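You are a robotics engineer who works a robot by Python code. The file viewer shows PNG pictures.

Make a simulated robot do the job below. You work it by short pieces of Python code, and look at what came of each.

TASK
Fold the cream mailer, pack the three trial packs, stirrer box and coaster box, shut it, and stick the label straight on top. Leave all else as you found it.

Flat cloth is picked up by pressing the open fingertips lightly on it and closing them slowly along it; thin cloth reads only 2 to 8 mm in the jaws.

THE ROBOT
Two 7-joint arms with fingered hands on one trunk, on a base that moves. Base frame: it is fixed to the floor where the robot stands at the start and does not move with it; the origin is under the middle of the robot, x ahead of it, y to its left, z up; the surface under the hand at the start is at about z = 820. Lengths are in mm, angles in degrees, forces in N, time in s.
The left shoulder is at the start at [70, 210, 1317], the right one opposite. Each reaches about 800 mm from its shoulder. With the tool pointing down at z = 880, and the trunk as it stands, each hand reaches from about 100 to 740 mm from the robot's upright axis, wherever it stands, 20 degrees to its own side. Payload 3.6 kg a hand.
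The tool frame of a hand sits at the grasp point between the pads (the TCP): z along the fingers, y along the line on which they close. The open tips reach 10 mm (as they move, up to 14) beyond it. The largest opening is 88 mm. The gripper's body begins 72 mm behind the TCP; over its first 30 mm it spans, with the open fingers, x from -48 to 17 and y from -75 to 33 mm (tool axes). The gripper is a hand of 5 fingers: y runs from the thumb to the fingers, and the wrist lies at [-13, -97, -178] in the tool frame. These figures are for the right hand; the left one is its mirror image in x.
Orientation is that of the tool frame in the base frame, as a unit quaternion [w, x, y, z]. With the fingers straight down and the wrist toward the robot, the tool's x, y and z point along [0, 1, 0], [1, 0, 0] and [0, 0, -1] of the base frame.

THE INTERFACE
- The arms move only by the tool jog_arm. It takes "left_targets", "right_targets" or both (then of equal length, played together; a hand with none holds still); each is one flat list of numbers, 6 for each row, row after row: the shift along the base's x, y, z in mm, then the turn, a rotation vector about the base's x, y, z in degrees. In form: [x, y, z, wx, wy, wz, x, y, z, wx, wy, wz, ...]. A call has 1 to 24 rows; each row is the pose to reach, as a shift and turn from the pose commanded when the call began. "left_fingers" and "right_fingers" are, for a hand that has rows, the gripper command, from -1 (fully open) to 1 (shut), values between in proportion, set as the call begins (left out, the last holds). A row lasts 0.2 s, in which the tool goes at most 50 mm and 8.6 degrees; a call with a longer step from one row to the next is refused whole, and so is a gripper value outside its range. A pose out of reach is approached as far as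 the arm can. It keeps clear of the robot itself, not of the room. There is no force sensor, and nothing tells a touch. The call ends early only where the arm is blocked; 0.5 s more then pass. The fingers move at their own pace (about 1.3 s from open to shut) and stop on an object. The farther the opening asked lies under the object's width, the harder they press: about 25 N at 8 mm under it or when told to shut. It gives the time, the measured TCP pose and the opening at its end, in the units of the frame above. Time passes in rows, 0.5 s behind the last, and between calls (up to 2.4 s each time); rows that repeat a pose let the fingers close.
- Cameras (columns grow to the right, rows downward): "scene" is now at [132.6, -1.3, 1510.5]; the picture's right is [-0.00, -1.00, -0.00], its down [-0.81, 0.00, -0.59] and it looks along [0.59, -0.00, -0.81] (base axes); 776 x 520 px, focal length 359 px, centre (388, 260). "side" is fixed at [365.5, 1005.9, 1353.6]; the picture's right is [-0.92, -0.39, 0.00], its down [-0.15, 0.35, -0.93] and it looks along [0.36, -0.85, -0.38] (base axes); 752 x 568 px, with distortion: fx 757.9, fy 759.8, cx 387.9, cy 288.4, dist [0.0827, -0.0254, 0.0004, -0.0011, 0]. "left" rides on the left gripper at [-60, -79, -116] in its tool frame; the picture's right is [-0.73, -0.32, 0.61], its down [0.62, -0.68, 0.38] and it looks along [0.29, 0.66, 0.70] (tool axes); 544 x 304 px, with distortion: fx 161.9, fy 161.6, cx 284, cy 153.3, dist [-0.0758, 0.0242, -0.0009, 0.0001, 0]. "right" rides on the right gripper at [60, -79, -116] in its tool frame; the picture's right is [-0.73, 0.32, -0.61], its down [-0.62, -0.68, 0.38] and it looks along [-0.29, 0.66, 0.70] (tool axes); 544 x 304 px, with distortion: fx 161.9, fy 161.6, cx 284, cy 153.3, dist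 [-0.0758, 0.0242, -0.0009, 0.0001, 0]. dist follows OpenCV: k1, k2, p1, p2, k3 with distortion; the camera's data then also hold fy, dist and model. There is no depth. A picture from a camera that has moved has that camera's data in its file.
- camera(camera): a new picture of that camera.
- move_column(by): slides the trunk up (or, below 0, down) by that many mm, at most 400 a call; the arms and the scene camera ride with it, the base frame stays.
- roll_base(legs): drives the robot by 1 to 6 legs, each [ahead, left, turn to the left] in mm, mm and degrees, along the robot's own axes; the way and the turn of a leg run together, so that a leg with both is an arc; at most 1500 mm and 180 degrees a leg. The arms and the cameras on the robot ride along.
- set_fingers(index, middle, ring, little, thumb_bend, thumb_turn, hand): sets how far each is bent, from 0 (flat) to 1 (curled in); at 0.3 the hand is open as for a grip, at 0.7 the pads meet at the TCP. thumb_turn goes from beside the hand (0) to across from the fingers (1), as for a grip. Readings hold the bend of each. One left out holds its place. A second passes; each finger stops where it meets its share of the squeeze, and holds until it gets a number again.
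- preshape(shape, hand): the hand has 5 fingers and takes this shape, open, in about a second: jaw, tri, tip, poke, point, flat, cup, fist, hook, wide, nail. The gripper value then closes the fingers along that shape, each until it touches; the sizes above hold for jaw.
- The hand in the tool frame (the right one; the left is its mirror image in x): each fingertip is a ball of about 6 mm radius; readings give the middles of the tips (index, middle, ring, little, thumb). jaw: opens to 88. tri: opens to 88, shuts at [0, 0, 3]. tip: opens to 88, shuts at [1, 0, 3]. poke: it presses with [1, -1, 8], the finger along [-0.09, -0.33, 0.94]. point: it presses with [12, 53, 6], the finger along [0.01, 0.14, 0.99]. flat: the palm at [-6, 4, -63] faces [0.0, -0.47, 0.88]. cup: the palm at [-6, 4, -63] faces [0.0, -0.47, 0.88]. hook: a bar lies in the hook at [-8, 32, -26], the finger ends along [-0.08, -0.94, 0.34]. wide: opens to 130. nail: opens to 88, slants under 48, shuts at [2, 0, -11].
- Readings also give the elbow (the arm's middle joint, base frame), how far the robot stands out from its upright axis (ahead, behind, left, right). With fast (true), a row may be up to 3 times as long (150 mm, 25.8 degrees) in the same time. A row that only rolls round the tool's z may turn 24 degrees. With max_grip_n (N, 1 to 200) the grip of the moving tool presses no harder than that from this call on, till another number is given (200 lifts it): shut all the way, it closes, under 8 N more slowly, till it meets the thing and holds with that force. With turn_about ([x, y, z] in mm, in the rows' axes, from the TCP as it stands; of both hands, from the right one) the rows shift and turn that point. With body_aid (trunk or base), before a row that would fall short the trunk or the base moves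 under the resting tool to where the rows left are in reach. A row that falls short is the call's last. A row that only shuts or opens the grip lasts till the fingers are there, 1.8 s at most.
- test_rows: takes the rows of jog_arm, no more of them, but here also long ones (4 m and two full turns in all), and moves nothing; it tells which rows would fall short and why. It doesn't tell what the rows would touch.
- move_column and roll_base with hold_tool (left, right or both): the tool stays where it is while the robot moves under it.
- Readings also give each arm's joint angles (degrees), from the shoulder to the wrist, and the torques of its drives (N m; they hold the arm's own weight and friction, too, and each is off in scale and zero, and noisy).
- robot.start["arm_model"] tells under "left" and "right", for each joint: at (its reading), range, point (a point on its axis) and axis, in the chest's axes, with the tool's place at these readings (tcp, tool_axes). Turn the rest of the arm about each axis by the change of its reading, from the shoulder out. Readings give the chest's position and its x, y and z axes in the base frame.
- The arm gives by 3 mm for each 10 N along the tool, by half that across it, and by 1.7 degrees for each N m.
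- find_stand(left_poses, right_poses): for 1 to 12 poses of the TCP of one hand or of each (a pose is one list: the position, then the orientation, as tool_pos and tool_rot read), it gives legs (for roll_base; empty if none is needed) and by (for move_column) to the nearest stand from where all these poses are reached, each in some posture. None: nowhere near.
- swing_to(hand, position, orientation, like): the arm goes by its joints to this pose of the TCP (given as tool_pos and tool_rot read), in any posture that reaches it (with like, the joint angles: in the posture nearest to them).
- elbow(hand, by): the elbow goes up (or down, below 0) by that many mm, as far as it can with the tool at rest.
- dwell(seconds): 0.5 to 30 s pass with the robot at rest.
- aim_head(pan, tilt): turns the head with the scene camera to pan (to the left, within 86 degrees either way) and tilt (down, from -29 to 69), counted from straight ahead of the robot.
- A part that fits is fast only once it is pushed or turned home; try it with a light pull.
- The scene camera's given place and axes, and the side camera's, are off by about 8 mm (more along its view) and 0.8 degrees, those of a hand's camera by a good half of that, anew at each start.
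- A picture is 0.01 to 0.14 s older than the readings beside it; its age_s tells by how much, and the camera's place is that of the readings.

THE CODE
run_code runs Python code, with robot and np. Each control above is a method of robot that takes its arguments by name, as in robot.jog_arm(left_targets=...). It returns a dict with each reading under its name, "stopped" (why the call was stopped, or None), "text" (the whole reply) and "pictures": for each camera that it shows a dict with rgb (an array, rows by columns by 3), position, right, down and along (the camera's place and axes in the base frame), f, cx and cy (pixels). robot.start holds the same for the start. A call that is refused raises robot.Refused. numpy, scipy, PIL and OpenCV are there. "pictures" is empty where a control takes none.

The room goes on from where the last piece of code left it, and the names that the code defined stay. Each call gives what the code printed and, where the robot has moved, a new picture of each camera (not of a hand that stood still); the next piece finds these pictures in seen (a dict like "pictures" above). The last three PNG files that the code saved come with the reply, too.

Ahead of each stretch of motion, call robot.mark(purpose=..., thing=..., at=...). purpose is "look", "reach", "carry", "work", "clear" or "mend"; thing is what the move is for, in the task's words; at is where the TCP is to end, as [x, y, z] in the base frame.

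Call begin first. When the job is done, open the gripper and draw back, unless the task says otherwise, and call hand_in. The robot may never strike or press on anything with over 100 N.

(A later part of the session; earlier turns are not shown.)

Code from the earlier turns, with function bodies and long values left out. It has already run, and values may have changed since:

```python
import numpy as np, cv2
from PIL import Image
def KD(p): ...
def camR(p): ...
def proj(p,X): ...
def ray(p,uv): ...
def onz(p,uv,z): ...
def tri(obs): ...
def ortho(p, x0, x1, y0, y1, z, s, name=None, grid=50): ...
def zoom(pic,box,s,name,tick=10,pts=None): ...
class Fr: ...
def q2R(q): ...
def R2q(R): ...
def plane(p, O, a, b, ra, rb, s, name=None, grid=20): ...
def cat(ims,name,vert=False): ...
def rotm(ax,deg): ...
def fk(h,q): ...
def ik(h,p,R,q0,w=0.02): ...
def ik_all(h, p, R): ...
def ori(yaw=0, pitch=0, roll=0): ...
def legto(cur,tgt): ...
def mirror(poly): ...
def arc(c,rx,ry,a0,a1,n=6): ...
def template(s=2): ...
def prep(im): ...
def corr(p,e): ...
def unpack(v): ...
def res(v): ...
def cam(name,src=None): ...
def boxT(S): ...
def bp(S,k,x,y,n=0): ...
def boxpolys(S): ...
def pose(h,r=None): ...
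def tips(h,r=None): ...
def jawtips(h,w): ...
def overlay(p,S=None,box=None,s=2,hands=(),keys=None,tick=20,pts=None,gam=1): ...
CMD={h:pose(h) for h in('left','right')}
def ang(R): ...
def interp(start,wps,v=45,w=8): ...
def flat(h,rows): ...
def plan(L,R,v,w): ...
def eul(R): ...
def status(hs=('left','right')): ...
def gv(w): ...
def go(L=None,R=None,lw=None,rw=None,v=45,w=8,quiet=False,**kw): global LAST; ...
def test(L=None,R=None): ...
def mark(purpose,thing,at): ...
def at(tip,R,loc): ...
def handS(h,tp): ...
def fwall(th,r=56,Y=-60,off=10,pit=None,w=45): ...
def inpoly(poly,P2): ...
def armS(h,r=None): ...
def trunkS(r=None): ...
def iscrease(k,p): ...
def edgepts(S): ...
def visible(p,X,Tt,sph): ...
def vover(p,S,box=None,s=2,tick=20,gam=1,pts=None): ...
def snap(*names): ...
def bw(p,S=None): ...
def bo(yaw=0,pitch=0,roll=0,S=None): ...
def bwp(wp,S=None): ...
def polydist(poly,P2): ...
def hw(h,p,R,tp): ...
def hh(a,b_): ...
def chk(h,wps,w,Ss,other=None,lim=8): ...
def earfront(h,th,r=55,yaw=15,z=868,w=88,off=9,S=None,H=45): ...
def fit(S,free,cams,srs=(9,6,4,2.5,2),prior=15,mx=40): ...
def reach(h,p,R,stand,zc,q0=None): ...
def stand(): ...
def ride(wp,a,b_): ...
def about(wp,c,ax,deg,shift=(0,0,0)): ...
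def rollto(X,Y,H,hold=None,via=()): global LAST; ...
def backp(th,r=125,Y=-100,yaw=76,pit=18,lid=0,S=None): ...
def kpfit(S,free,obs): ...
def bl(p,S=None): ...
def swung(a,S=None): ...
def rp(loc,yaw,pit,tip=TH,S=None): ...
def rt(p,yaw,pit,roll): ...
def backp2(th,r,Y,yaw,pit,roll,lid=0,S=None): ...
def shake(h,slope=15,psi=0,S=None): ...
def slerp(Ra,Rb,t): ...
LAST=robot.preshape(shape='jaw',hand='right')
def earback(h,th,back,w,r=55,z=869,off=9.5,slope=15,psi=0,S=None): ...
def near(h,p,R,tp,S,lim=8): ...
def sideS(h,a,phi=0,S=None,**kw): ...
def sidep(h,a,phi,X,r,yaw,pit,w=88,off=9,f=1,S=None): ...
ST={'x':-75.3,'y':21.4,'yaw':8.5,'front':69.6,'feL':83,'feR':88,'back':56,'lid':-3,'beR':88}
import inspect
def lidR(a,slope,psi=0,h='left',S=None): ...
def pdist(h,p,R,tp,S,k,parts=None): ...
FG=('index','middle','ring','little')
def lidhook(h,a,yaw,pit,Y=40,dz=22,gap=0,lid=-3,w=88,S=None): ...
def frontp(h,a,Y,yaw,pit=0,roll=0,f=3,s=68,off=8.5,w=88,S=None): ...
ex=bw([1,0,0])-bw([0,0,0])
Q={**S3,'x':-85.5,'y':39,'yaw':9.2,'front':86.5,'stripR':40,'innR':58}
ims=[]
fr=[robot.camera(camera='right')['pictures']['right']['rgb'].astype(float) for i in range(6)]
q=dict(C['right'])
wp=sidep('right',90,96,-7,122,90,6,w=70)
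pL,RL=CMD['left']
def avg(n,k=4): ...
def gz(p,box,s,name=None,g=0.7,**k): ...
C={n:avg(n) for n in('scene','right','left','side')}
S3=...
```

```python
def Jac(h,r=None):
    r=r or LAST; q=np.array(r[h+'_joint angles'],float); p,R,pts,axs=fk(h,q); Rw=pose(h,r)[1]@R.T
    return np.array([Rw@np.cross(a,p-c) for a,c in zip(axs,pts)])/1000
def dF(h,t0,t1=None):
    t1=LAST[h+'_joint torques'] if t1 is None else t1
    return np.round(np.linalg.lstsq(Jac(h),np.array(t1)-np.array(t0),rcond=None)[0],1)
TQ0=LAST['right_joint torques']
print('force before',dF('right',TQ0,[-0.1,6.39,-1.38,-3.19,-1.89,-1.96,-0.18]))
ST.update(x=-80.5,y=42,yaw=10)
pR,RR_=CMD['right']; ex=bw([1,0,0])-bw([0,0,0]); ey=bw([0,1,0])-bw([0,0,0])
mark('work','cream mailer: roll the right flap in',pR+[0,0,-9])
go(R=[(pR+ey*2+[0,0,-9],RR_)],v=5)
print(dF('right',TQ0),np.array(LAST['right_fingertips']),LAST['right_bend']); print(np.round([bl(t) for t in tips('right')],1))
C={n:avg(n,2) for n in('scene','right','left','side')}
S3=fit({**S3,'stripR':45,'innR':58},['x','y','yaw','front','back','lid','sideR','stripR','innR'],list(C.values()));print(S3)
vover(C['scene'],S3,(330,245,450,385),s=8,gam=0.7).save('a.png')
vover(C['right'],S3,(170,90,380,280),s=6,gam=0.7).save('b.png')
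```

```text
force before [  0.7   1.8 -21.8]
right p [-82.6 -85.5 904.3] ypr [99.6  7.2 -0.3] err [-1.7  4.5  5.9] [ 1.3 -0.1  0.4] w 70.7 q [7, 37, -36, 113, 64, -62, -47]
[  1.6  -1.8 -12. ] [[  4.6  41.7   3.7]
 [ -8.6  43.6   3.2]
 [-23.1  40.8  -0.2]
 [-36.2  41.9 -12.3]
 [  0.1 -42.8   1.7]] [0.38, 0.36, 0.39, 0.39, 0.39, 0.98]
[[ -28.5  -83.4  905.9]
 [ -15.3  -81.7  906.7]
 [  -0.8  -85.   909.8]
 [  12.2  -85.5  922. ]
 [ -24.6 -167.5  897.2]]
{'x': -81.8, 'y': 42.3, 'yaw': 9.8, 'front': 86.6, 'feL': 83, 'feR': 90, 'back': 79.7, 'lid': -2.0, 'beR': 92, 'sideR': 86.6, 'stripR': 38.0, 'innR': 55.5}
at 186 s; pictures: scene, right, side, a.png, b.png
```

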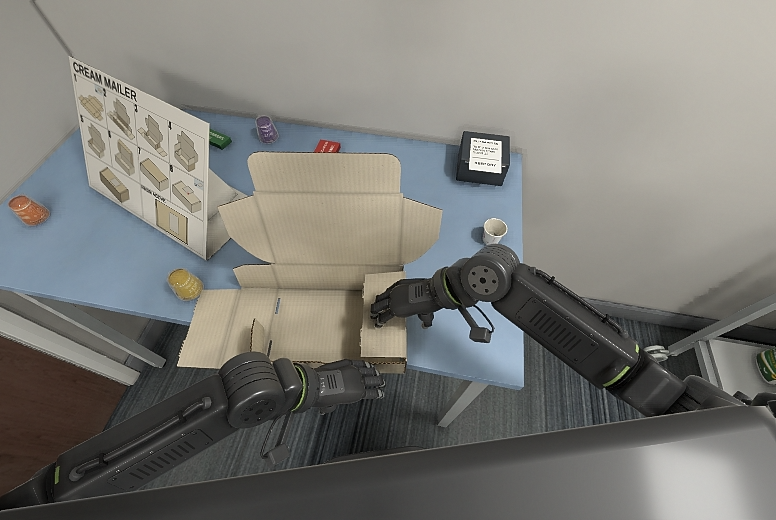

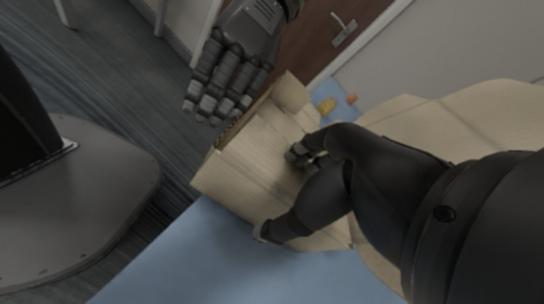

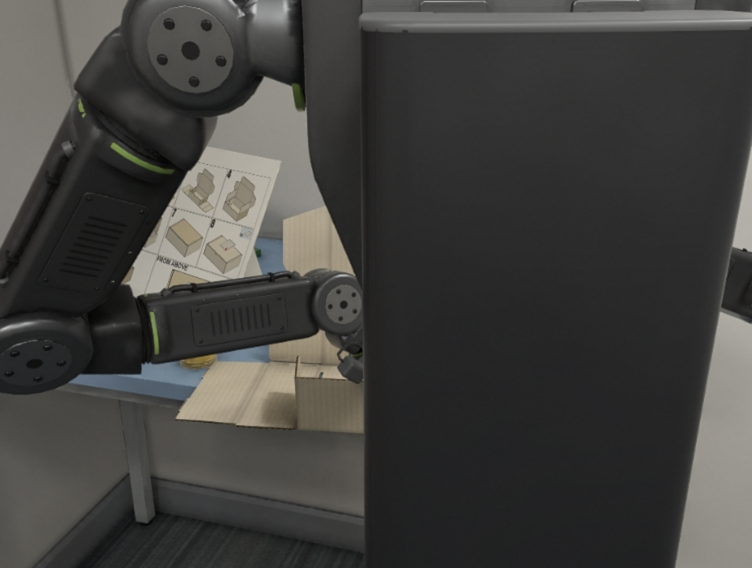

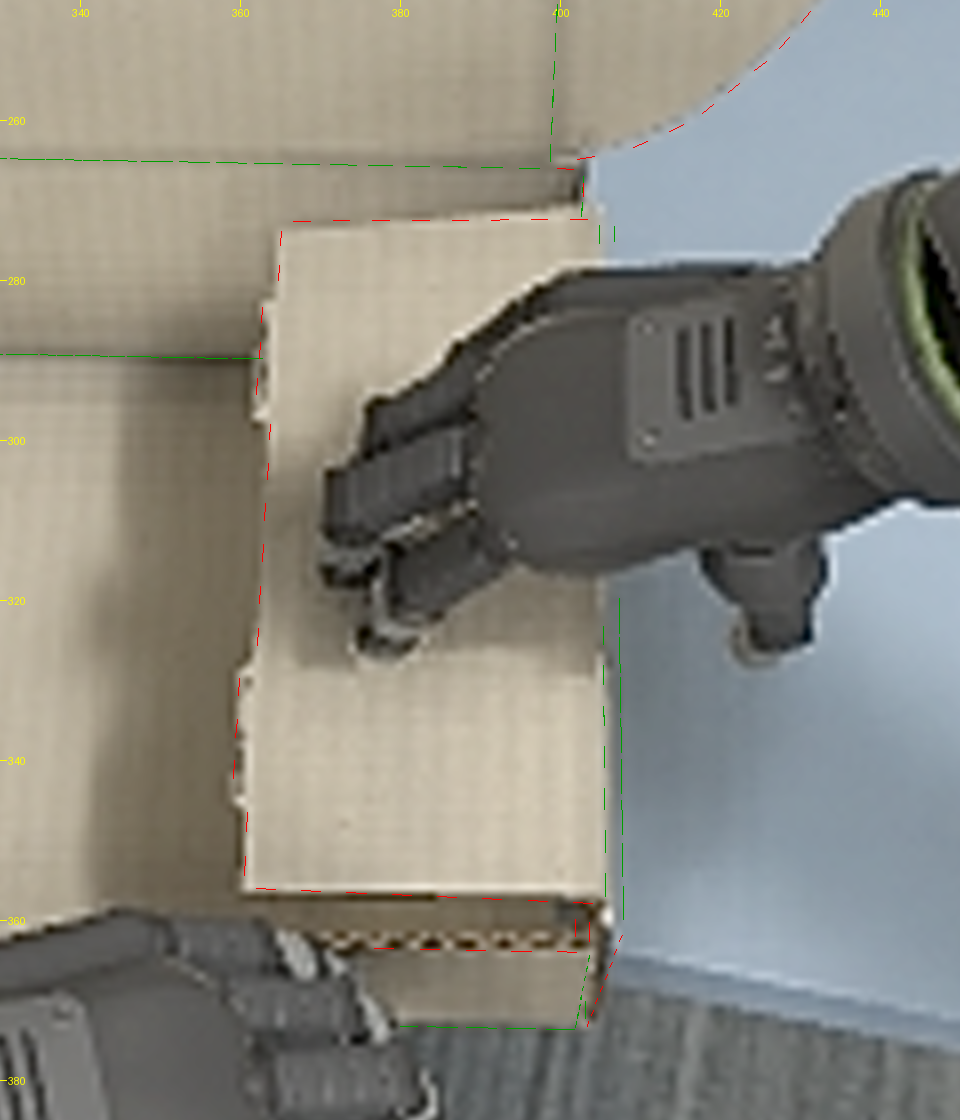

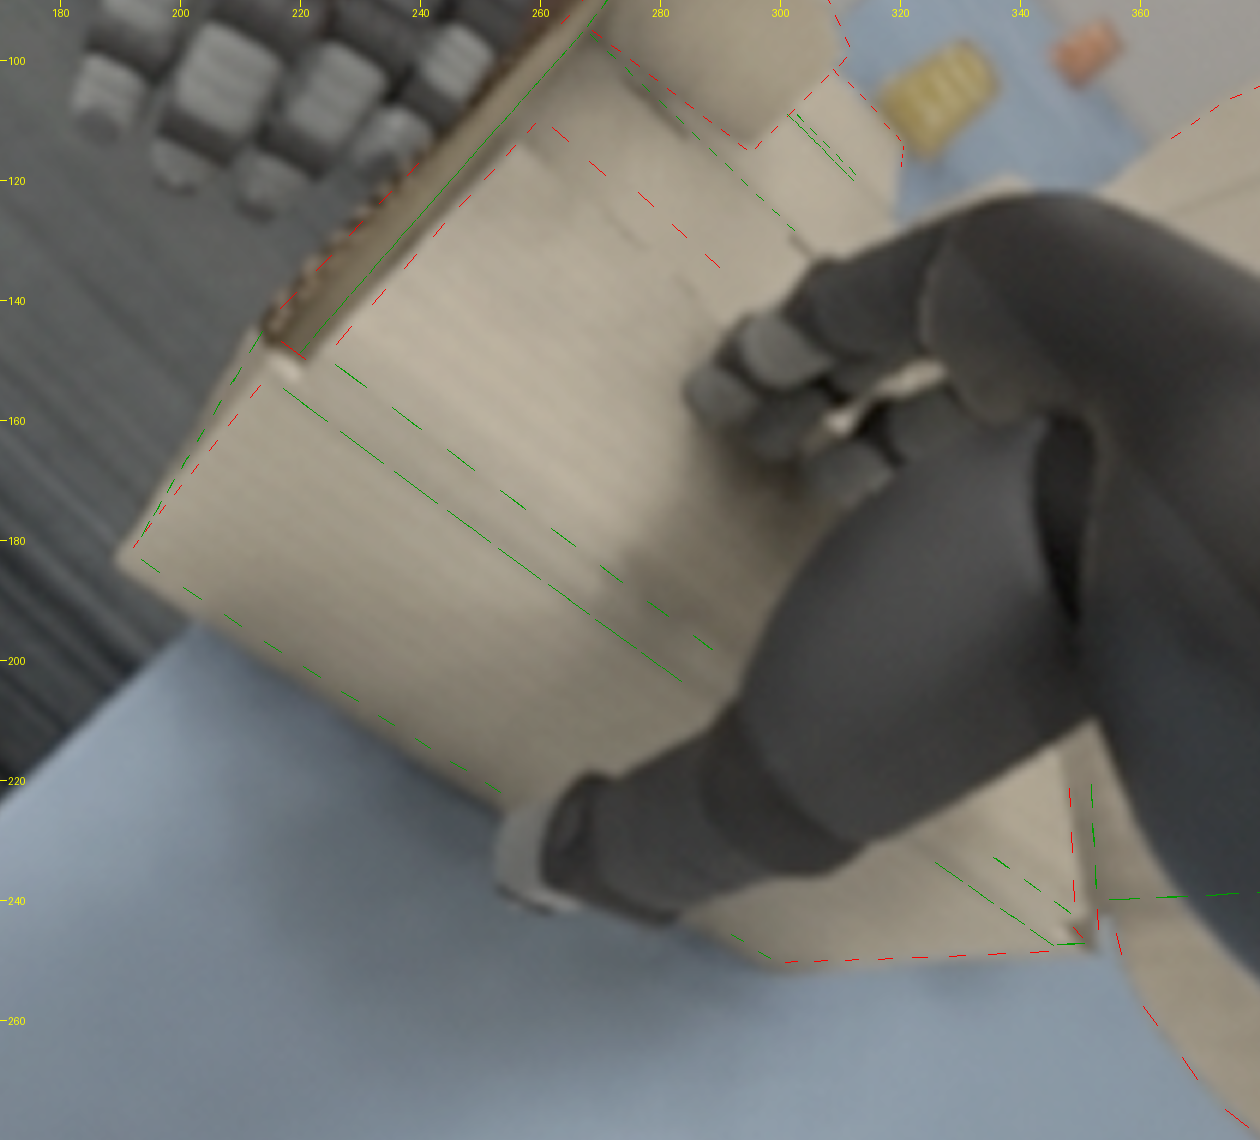

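```python
ST.update(x=-81.5,y=42,yaw=9.9)
pL,RL=CMD['left']; pR,RR_=CMD['right']
Lw=[(pL-ex*6+[0,0,25],RL),(pL-ex*4+[0,0,55],RL),(bw([-60,15,925]),bo(-62,4)),(bw([-2,38,905]),bo(-55,3)),(bw([2,40,850]),bo(-55,3))]
r_=(pR-ey*1+[0,0,12],RR_)
chk('left',interp(CMD['left'],Lw),88,{**S3,'front':82},other=(*r_,jawtips('right',70)),lim=12)
mark('look','cream mailer: what props the right flap',Lw[-1][0])
go(L=Lw,R=[(*r_,6)])
C={n:avg(n,3) for n in('scene','right','left','side')}
S3=fit({**S3,'stripR':40,'innR':48,'front':82},['x','y','yaw','front','back','lid','sideR','stripR','innR'],list(C.values()));print(S3)
gz(C['left'],(170,0,470,160),6,'a.png',g=0.5,tick=20)
vover(C['left'],S3,(170,0,470,160),s=6,gam=0.5).save('b.png')
```

```text
0 [-222  -30  894] ['front:ring-9'] | hands little/index 61
1 [-220  -29  924] [] | hands little/index 57
2 [-195   -4  925] [] | hands little/index 36
3 [-169   21  925] [] | hands ring/index 37
4 [-143   46  925] [] | hands index/index 44
5 [-117   63  915] [] | hands index/middle 54
6 [-90  79 905] [] | hands index/ring 71
7 [-88  80 878] [] | hands index/ring 74
8 [-86  82 850] [] | hands index/ring 80
left p [-88.2  81.6 849.1] ypr [-45.1   3.3   0. ] err [-1.8 -0.2 -0.9] [-0.2 -0.2  0. ] w 84.7 q [17, 38, -52, 102, 52, -45, -23]
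right p [-80.4 -89.2 911.3] ypr [99.3  6.1 -0. ] err [0.3 1.8 0.9] [ 0.1 -0.   0.1] w 70.4 q [8, 37, -36, 114, 63, -63, -44]
{'x': -79.8, 'y': 41.5, 'yaw': 10.1, 'front': 80.0, 'feL': 83, 'feR': 90, 'back': 79.7, 'lid': -2.8, 'beR': 92, 'sideR': 86.3, 'stripR': 42.2, 'innR': 53.1}
at 189 s; pictures: scene, right, left, side, a.png, b.png
```

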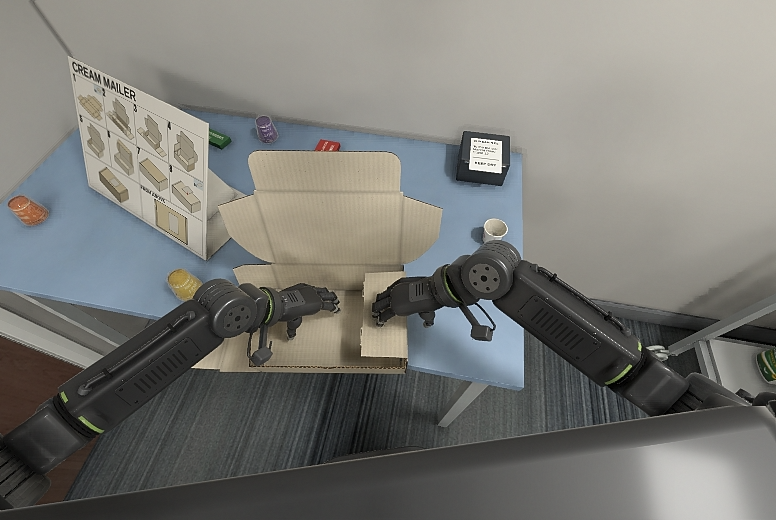

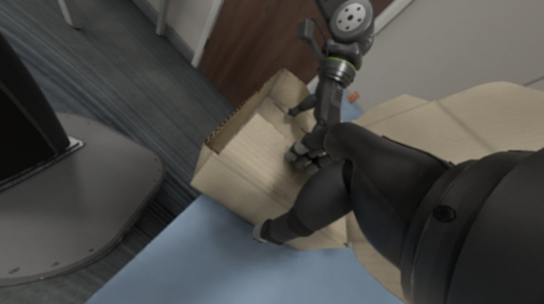

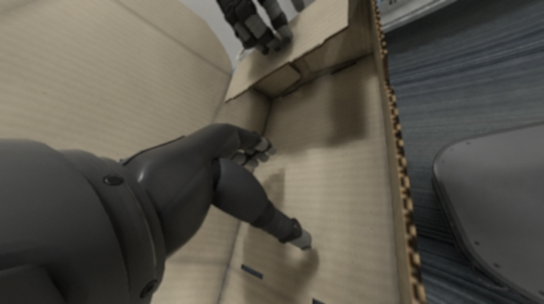

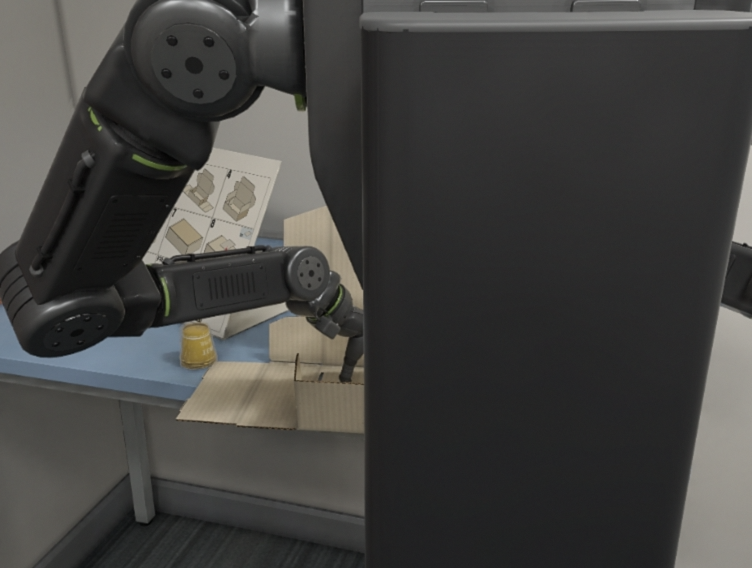

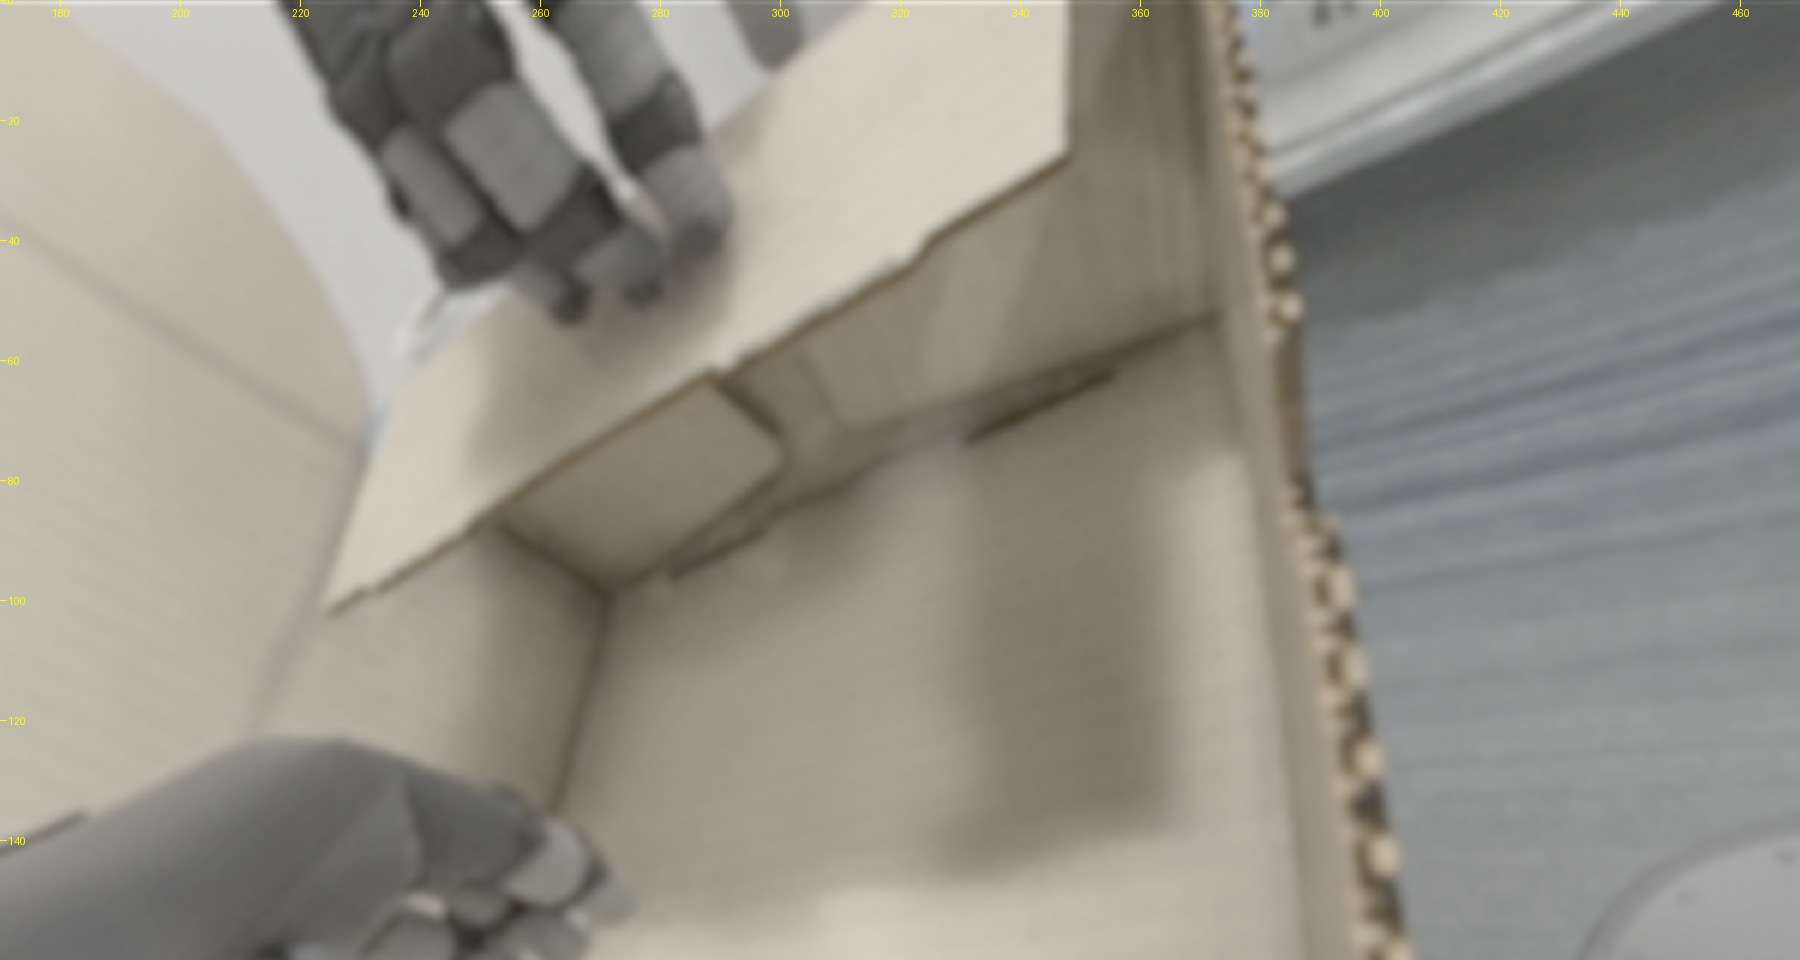

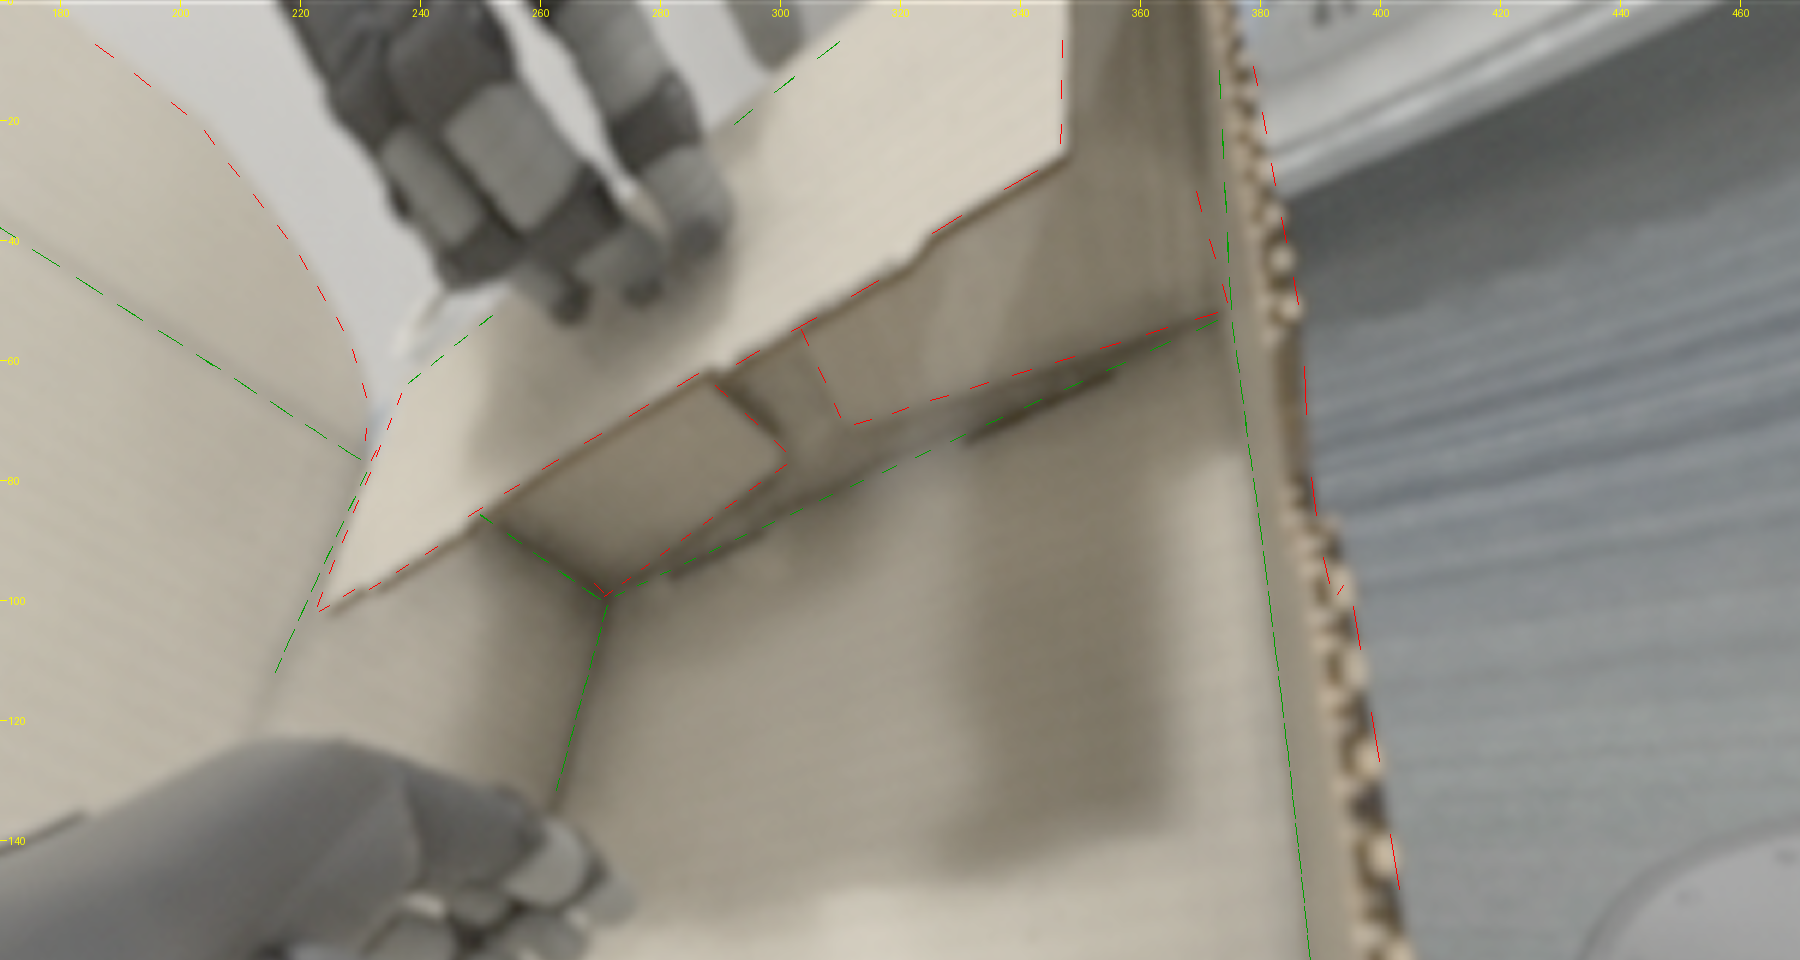

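```python
ST.update(x=-79.8,y=41.5,yaw=10.1,front=80,back=80,lid=-2.5)
ex=bw([1,0,0])-bw([0,0,0]); ey=bw([0,1,0])-bw([0,0,0]); S5=dict(S3)
print('flap end',np.round(bl(bp(S3,'innR',0,-293))), np.round([bl(t) for t in tips('right')]))
def flapL(a,phi,r,yaw,pit,roll=0,front=89,gap=0,off=8,S=None):
    # left index on the right flap, thumb just touching the front wall's outside
    S=S or ST; Q=sideS('right',a,phi,S,front=front); R=bo(yaw,pit,roll,S=S); tp=jawtips('left',88); e=bw([1,0,0],S)-bw([0,0,0],S)
    for X in np.arange(-45,30,0.5):
        p=at(bp(Q,'innR',X,-132.5-r,-off),R,tp[0])
        if pdist('left',p,R,tp,Q,'front',('thumb',))<=gap: return p,R
def corner(back=89,side=89,z=888,slope=15,psi=15,tilt=6,gb=0,gs=0,S=None):
    S=S or ST; Q=sideS('right',side,90,S,back=back); tp=jawtips('right',88); e1=bw([1,0,0],S)-bw([0,0,0],S); e2=bw([0,1,0],S)-bw([0,0,0],S)
    R=rotm(e2,-tilt)@shake('right',slope,psi,S); p=at(bw([125,-118,z],S),R,tp[0])
    for it in range(3):
        p=p-e1*(pdist('right',p,R,tp,Q,'back',FG)-gb); p=p+e2*(pdist('right',p,R,tp,Q,'sideR',('thumb',))-gs)
    return p,R
st=stand(); tp=jawtips('right',88)
for slope,psi in[(15,15),(25,15),(35,15)]:
    c=corner(slope=slope,psi=psi); print(slope,psi,np.round(bl(c[0])),np.round([bl(t) for t in c[0]+tp@c[1].T]).tolist(),reach('right',*c,st,1316),near('right',*c,tp,{**S5,'back':89,'lid':0},12))
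for phi,r,yaw,pit in[(92,150,-22,12),(110,148,-22,6),(130,144,-22,2),(150,138,-22,0),(165,133,-22,0),(180,130,-22,0)]:
    c=flapL(89,phi,r,yaw,pit); tl=jawtips('left',88); print(phi,np.round(bl(c[0])),np.round([bl(t) for t in (c[0]+tl@c[1].T)[[0,4]]]).tolist(),reach('left',*c,st,1316,[10,40,-60,120,30,-48,-10]),near('left',*c,tl,sideS('right',89,phi,front=89,back=89),10))
```

```text
flap end [  0. -57. 902.] [[ -28.  -87.  912.]
 [ -14.  -87.  913.]
 [   0.  -88.  916.]
 [  13.  -89.  928.]
 [ -24. -171.  905.]]
15 15 [  49. -130.  879.] [[96.0, -114.0, 888.0], [98.0, -116.0, 874.0], [101.0, -123.0, 862.0], [107.0, -141.0, 854.0], [1.0, -142.0, 873.0]] (np.float64(48.535172257136274), [25, 44, -74, 78, 16, 32, 100]) ['back:index-0', 'lid:index-5', 'feR:thumb-9', 'beR:index+3', 'sideR:thumb--2', 'stripR:index-8', 'innR:index+11', 'wingR:index-6']
25 15 [  49. -130.  879.] [[96.0, -113.0, 888.0], [98.0, -118.0, 875.0], [102.0, -126.0, 864.0], [107.0, -146.0, 860.0], [1.0, -142.0, 874.0]] (np.float64(57.22738951257989), [28, 49, -77, 87, 24, 19, 89]) ['back:index-0', 'lid:index-3', 'feR:thumb-10', 'beR:index+3', 'sideR:thumb--2', 'stripR:index-7', 'innR:index+9', 'wingR:index--2']
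35 15 [  49. -130.  880.] [[96.0, -112.0, 888.0], [99.0, -119.0, 876.0], [102.0, -130.0, 867.0], [108.0, -149.0, 866.0], [1.0, -142.0, 875.0]] (np.float64(49.31265073566644), [28, 51, -75, 95, 37, 6, 70]) ['back:index-0', 'lid:index-2', 'feR:thumb-10', 'beR:index+3', 'sideR:thumb--3', 'stripR:index-6', 'innR:index-7', 'wingR:index+-8']
92 [-52. -40. 902.] [[-8.0, -63.0, 911.0], [-97.0, -22.0, 891.0]] (np.float64(20.052689611123583), [-7, 24, -47, 124, -10, -56, 27]) ['front:thumb--0', 'innR:middle-0']
110 [-54. -42. 887.] [[-10.0, -66.0, 890.0], [-100.0, -24.0, 881.0]] (np.float64(19.00952703884459), [-5, 21, -47, 121, -6, -62, 25]) ['front:thumb--0', 'innR:index-0']
130 [-58. -53. 871.] [[-14.0, -76.0, 871.0], [-104.0, -34.0, 868.0]] (np.float64(16.039268789875464), [-4, 18, -48, 118, -6, -65, 24]) ['front:thumb--0', 'innR:index-0']
150 [-61. -69. 861.] [[-17.0, -93.0, 859.0], [-107.0, -51.0, 860.0]] (np.float64(14.846372202398186), [-5, 14, -48, 114, -7, -66, 22]) ['front:thumb--0', 'innR:index-0']
165 [-63. -83. 858.] [[-18.0, -106.0, 856.0], [-109.0, -64.0, 857.0]] (np.float64(15.290229492155774), [-6, 11, -48, 113, -10, -66, 21]) ['front:thumb--0', 'stripR:index+10', 'innR:index-0']
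180 [-64. -95. 856.] [[-20.0, -118.0, 854.0], [-111.0, -76.0, 855.0]] (np.float64(15.408680431859622), [-6, 9, -49, 111, -11, -66, 21]) ['front:thumb--0', 'feR:index+3', 'sideR:index+5', 'stripR:index+-2', 'innR:index--2']
at 189 s; pictures: none, as the robot has not moved
```

```python
pR,RR_=CMD['right']; tipR=pR+RR_@jawtips('right',70)[1]
Rp=[(at(tipR,bo(90,p_),jawtips('right',70)[1]),bo(90,p_)) for p_ in(17,28)]
g=flapL(86.5,94,148,-22,12,front=89); print(np.round([bl(t) for t in (g[0]+jawtips('left',88)@g[1].T)],1))
pL,RL=CMD['left']
Lw=[(bw([-5,25,925]),bo(-45,6)),(g[0]-ex*17+ey*12+[0,0,32],g[1]),(g[0]-ex*17+[0,0,5],g[1]),(g[0]+[0,0,5],g[1],9),(g[0]+[0,0,-2],g[1],7)]
chk('left',interp(CMD['left'],Lw),88,S5,other=(*Rp[-1],jawtips('right',70)),lim=10)
chk('right',Rp,70,S5,other=(*g,jawtips('left',88)),lim=10)
c=corner(z=884,slope=12); c0=(c[0]+ex*19-ey*8,c[1])
Rw=[(Rp[-1][0]-ey*12+[0,0,14],Rp[-1][1]),(bw([5,-205,915]),slerp(Rp[-1][1],c[1],0.35)),(bw([50,-205,892]),slerp(Rp[-1][1],c[1],0.8)),(c0[0]-ey*35,c[1]),c0]
chk('right',interp(Rp[-1],Rw),88,{**S5,'front':89},other=(*g,jawtips('left',88)),lim=12)
q=LAST['right_joint angles']
for wp in Rp+Rw+[c]:
    m,q=reach('right',*wp,st,1316,q); print(round(m),q)
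test(L=Lw); test(R=Rp+Rw+[c])
```

```text
[[ -8.  -68.8 911.4]
 [ -2.6 -55.9 910.4]
 [  2.1 -42.7 913.3]
 [  3.9 -29.4 929. ]
 [-97.  -27.5 891.6]]
0 [-88  73 888] [] | hands index/ring 73
1 [-89  65 925] [] | hands index/ring 71
2 [-107   42  928] [] | hands index/ring 54
3 [-124   19  932] [] | hands index/middle 39
4 [-142   -4  935] [] | hands index/index 27
5 [-140  -16  908] ['front:thumb-5', 'innR:middle-6'] | hands index/index 10
6 [-131  -14  908] ['front:thumb--3', 'innR:middle-6'] | hands index/middle 9
7 [-123  -13  908] ['front:thumb+-5', 'innR:middle-6'] | hands index/middle 10
8 [-123  -13  901] ['front:thumb+-7', 'innR:middle--1'] | hands index/middle 9
0 [-80 -90 903] ['innR:middle-1'] | hands middle/index 7
1 [-81 -88 895] ['innR:middle-1'] | hands middle/index 10
0 [-79 -99 909] [] | hands middle/index 12
1 [ -69 -114  911] [] | hands index/index 30
2 [ -59 -129  912] [] | hands index/index 48
3 [ -49 -144  914] [] | hands index/index 69
4 [ -39 -159  915] [] | hands index/index 90
5 [ -30 -158  910] [] | hands index/index 98
6 [ -21 -156  906] [] | hands index/index 107
7 [ -12 -155  901] [] | hands index/index 117
8 [  -3 -153  897] [] | hands index/index 127
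9 [   5 -152  892] [] | hands index/index 138
10 [   9 -140  886] [] | hands thumb/index 135
11 [  13 -128  880] [] | hands thumb/index 124
12 [  17 -117  875] [] | hands thumb/index 113
13 [ 11 -82 875] ['back:index-8', 'beR:index+10', 'sideR:thumb-6'] | hands thumb/index 82
34 [16, 49, -51, 110, 86, -41, -57]
37 [6, 44, -40, 103, 103, -44, -80]
37 [5, 46, -38, 105, 104, -44, -79]
24 [-2, 44, -22, 91, 122, -57, -72]
20 [1, 31, -14, 73, 125, -61, -48]
24 [2, 22, -10, 68, 119, -57, -35]
27 [2, 18, -12, 69, 116, -54, -34]
29 [-1, 18, -12, 73, 115, -52, -33]
every row is in reach
left fingertips at the last pose, as now bent (base frame): [[627.0, 147.0, 910.0], [642.0, 144.0, 909.0], [655.0, 143.0, 912.0], [667.0, 149.0, 926.0], [641.0, 243.0, 890.0]]
every row is in reach
right fingertips at the last pose, as now bent (base frame): [[611.0, 40.0, 882.0], [608.0, 36.0, 868.0], [603.0, 33.0, 855.0], [591.0, 23.0, 846.0], [564.0, 108.0, 869.0]]
at 189 s; pictures: scene, side
```

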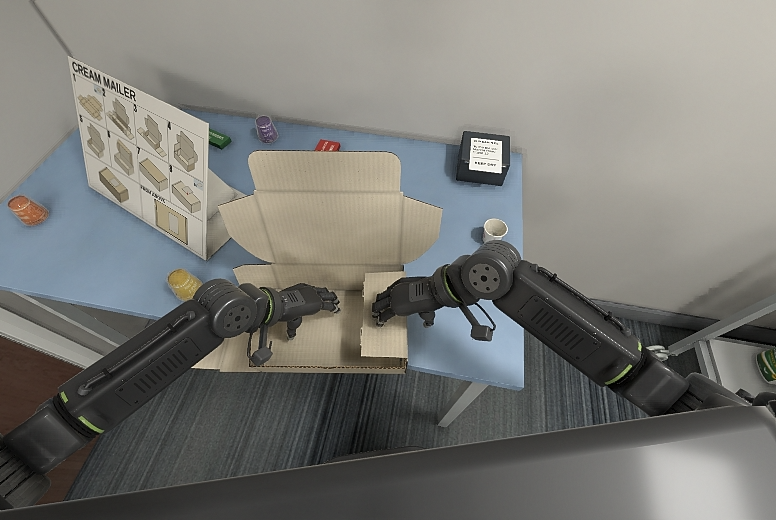

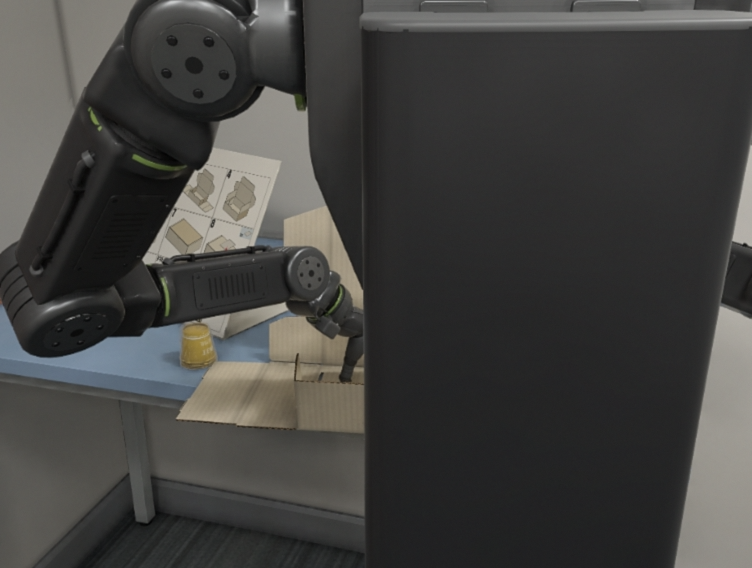

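```python
mark('work','cream mailer: front wall upright, take over the right flap',Lw[-1][0])
Rp=[(p-[0,0,1.5],R) for p,R in Rp]
go(L=Lw,R=Rp)
print(np.round([bl(t) for t in tips('left')],1))
C={n:avg(n,2) for n in('scene','right','left','side')}
S3=fit({**S3,'stripR':42,'innR':53,'front':88},['x','y','yaw','front','back','lid','sideR','stripR','innR'],list(C.values()));print(S3)
vover(C['scene'],S3,(220,230,480,420),s=5,gam=0.7).save('a.png')
cat([vover(C['left'],S3,s=2,gam=0.7),vover(C['right'],S3,s=2,gam=0.7)],'b.png',True)
```

```text
left p [-123.8  -14.   900.9] ypr [-12.1  11.8  -0. ] err [-1.  -1.4 -0. ] [ 0.   0.2 -0.2] w 79.3 q [-9, 21, -44, 123, -10, -56, 23]
right p [-81.2 -85.8 893.4] ypr [100.1  28.   -0. ] err [-0.6  1.8 -0.2] [-0. -0.  0.] w 70.0 q [-1, 35, -27, 102, 93, -54, -78]
[[-10.  -69.4 908.7]
 [ -4.  -56.7 908.6]
 [  1.5 -44.3 911.2]
 [ -0.2 -30.3 925.5]
 [-99.  -28.9 889.2]]
{'x': -79.9, 'y': 40.8, 'yaw': 10.2, 'front': 87.8, 'feL': 83, 'feR': 90, 'back': 78.7, 'lid': -1.1, 'beR': 92, 'sideR': 86.1, 'stripR': 38.5, 'innR': 57.2}
at 193 s; pictures: scene, right, left, side, a.png, b.png
```

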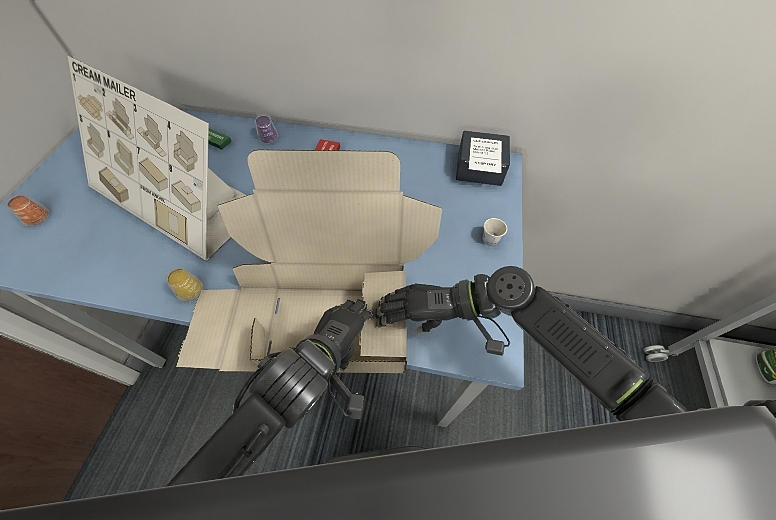

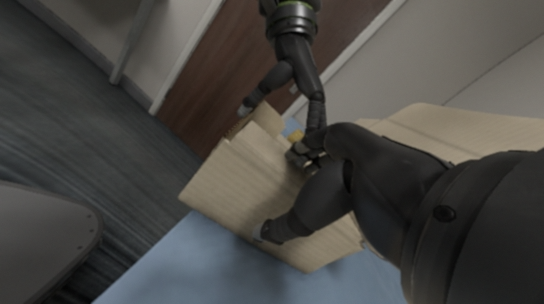

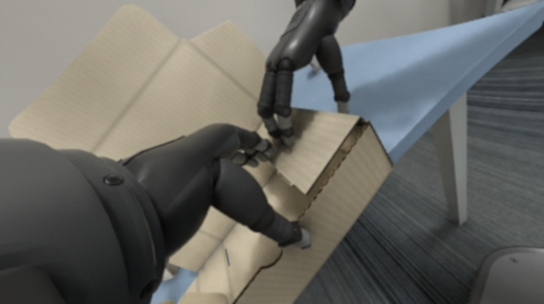

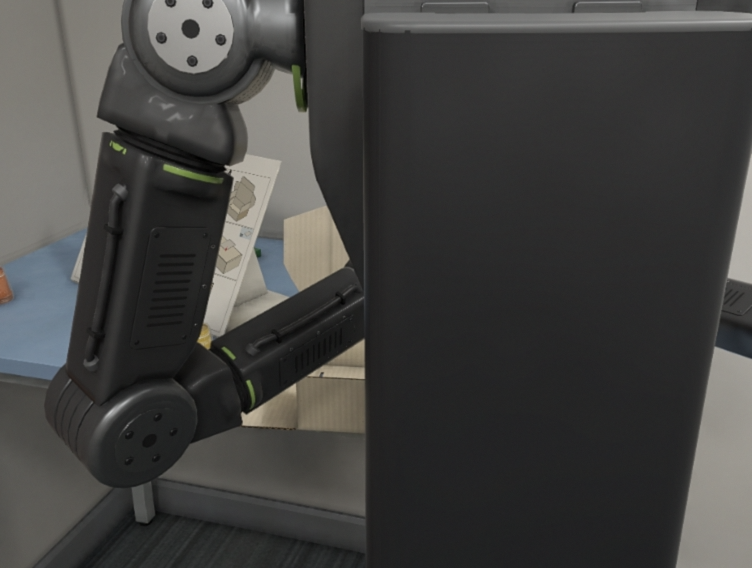

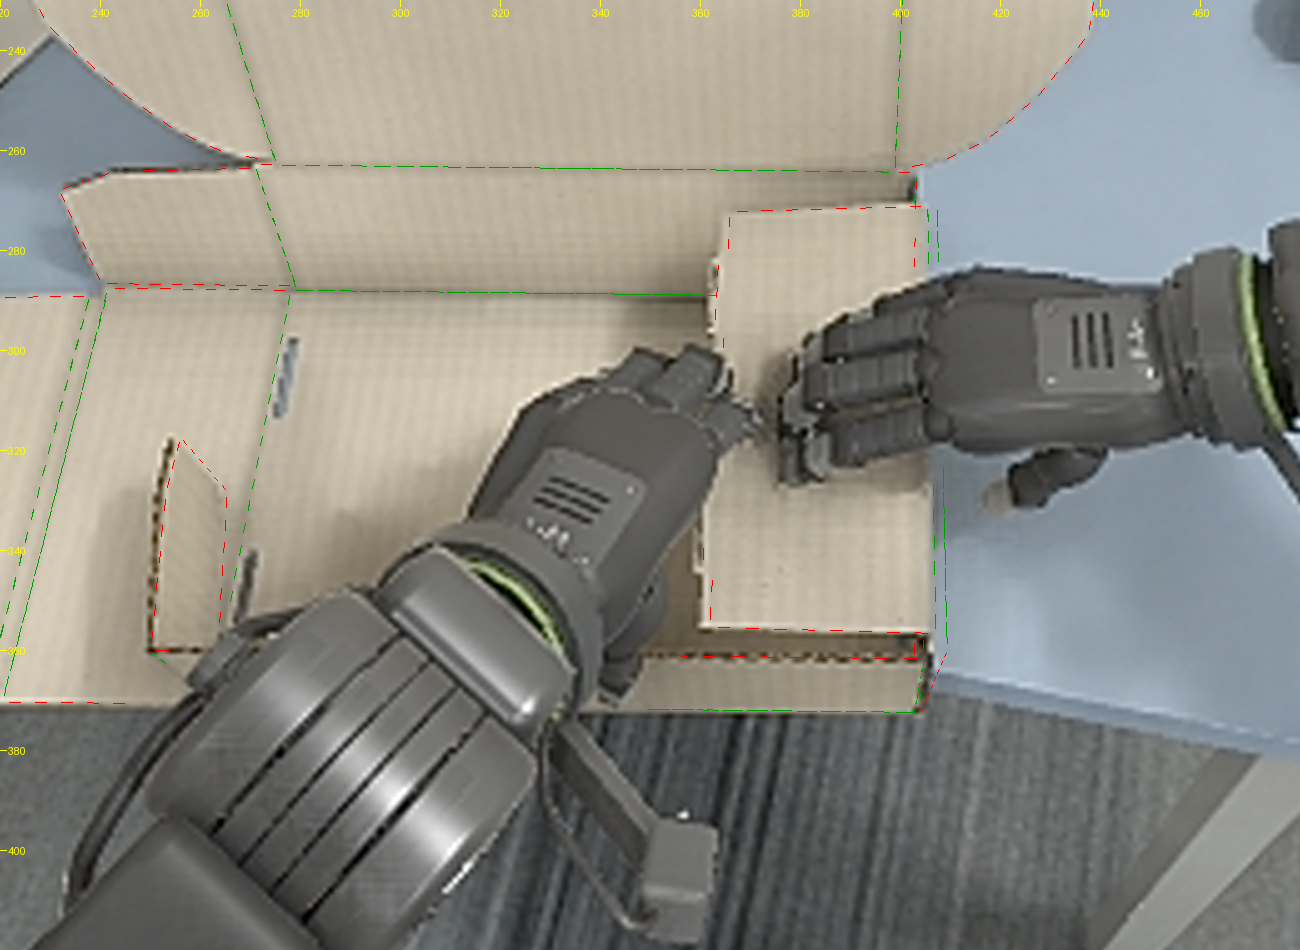

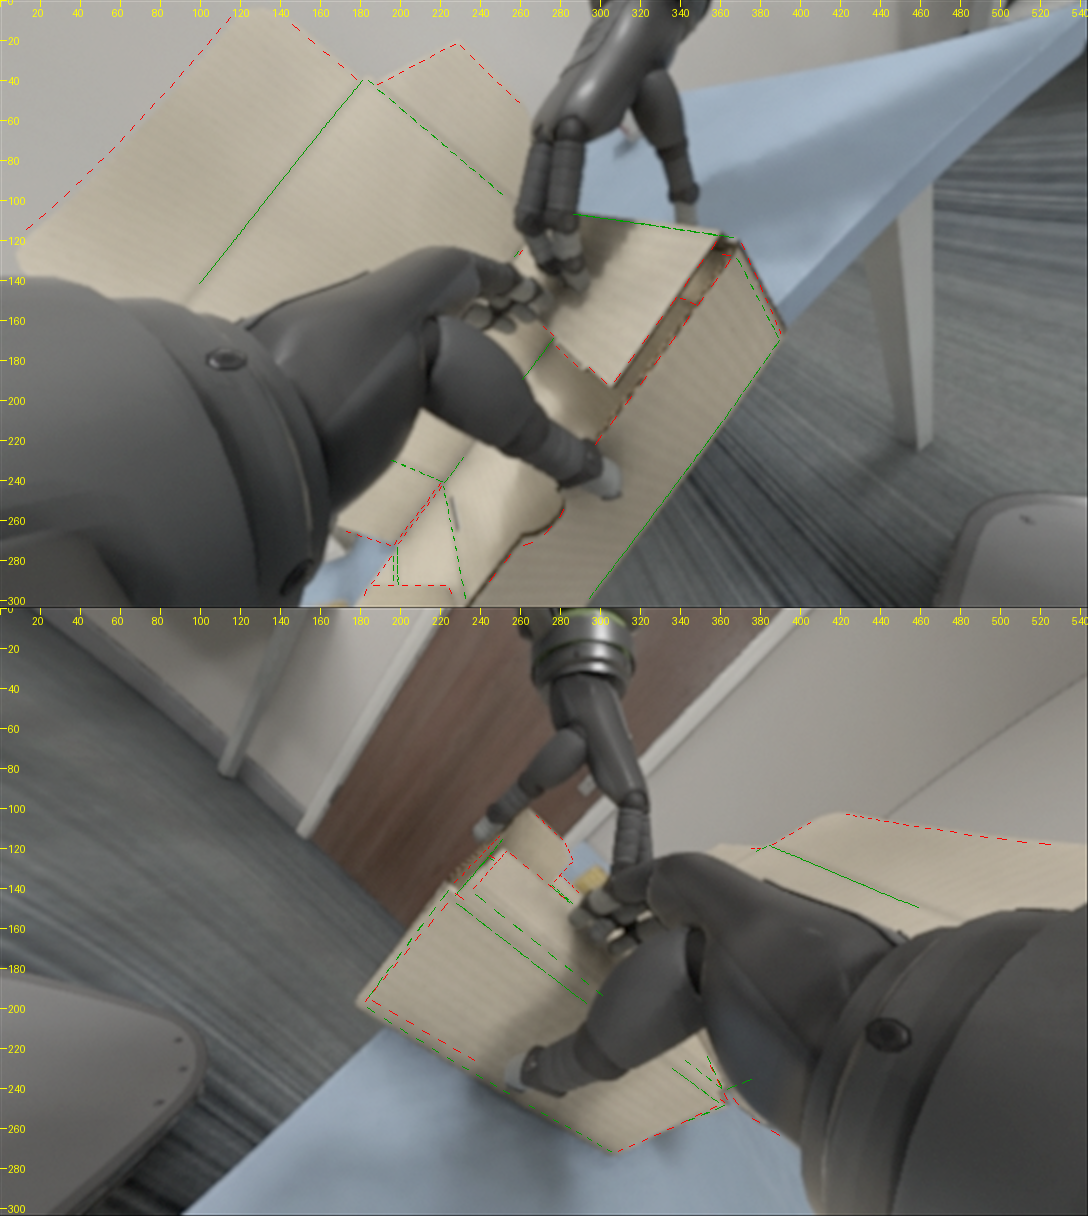

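```python
ST.update(x=-79.9,y=41,yaw=10.2)
c=corner(z=884,slope=12,side=88); c0=(c[0]+ex*19-ey*9,c[1])
Rw=[(Rp[-1][0]-ey*12+[0,0,14],Rp[-1][1]),(bw([5,-205,915]),slerp(Rp[-1][1],c[1],0.35)),(bw([50,-205,892]),slerp(Rp[-1][1],c[1],0.8)),(c0[0]-ey*35,c[1]),c0]
mark('reach','cream mailer: back right corner',c0[0])
rows=interp(CMD['right'],Rw)
go(R=rows[:3],quiet=True); go(R=rows[3:],rw=88)
C={n:avg(n,2) for n in('scene','right','left','side')}
S3=fit(S3,['x','y','yaw','front','back','lid','sideR','stripR','innR'],list(C.values()));print(S3)
print(np.round([bl(t) for t in tips('left')],1)); print(np.round([bl(t) for t in tips('right')],1))
vover(C['scene'],S3,(260,220,500,420),s=5,gam=0.7).save('a.png')
cat([vover(C['left'],S3,s=2,gam=0.7),vover(C['right'],S3,s=2,gam=0.7)],'b.png',True)
```

```text
right p [ 11.9 -84.3 874.1] ypr [49.2 24.5 75.4] err [ 0.4  0.2 -0.5] [ 0.3 -0.1  0.1] w 86.9 q [4, 23, -20, 68, 126, -51, -38]
{'x': -77.2, 'y': 40.9, 'yaw': 10.5, 'front': 88.4, 'feL': 83, 'feR': 90, 'back': 79.6, 'lid': -2.8, 'beR': 92, 'sideR': 86.2, 'stripR': 28.2, 'innR': 65.4}
[[-10.6 -67.9 910.4]
 [ -3.5 -54.3 910. ]
 [  0.9 -42.8 912.9]
 [ -0.5 -29.  927.2]
 [-95.5 -29.7 891.8]]
[[ 113.4 -123.3  883.3]
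 [ 116.3 -125.1  869.6]
 [ 120.  -131.1  857.5]
 [ 123.3 -150.2  847.7]
 [  20.1 -150.9  868.3]]
at 198 s; pictures: scene, right, left, side, a.png, b.png
```

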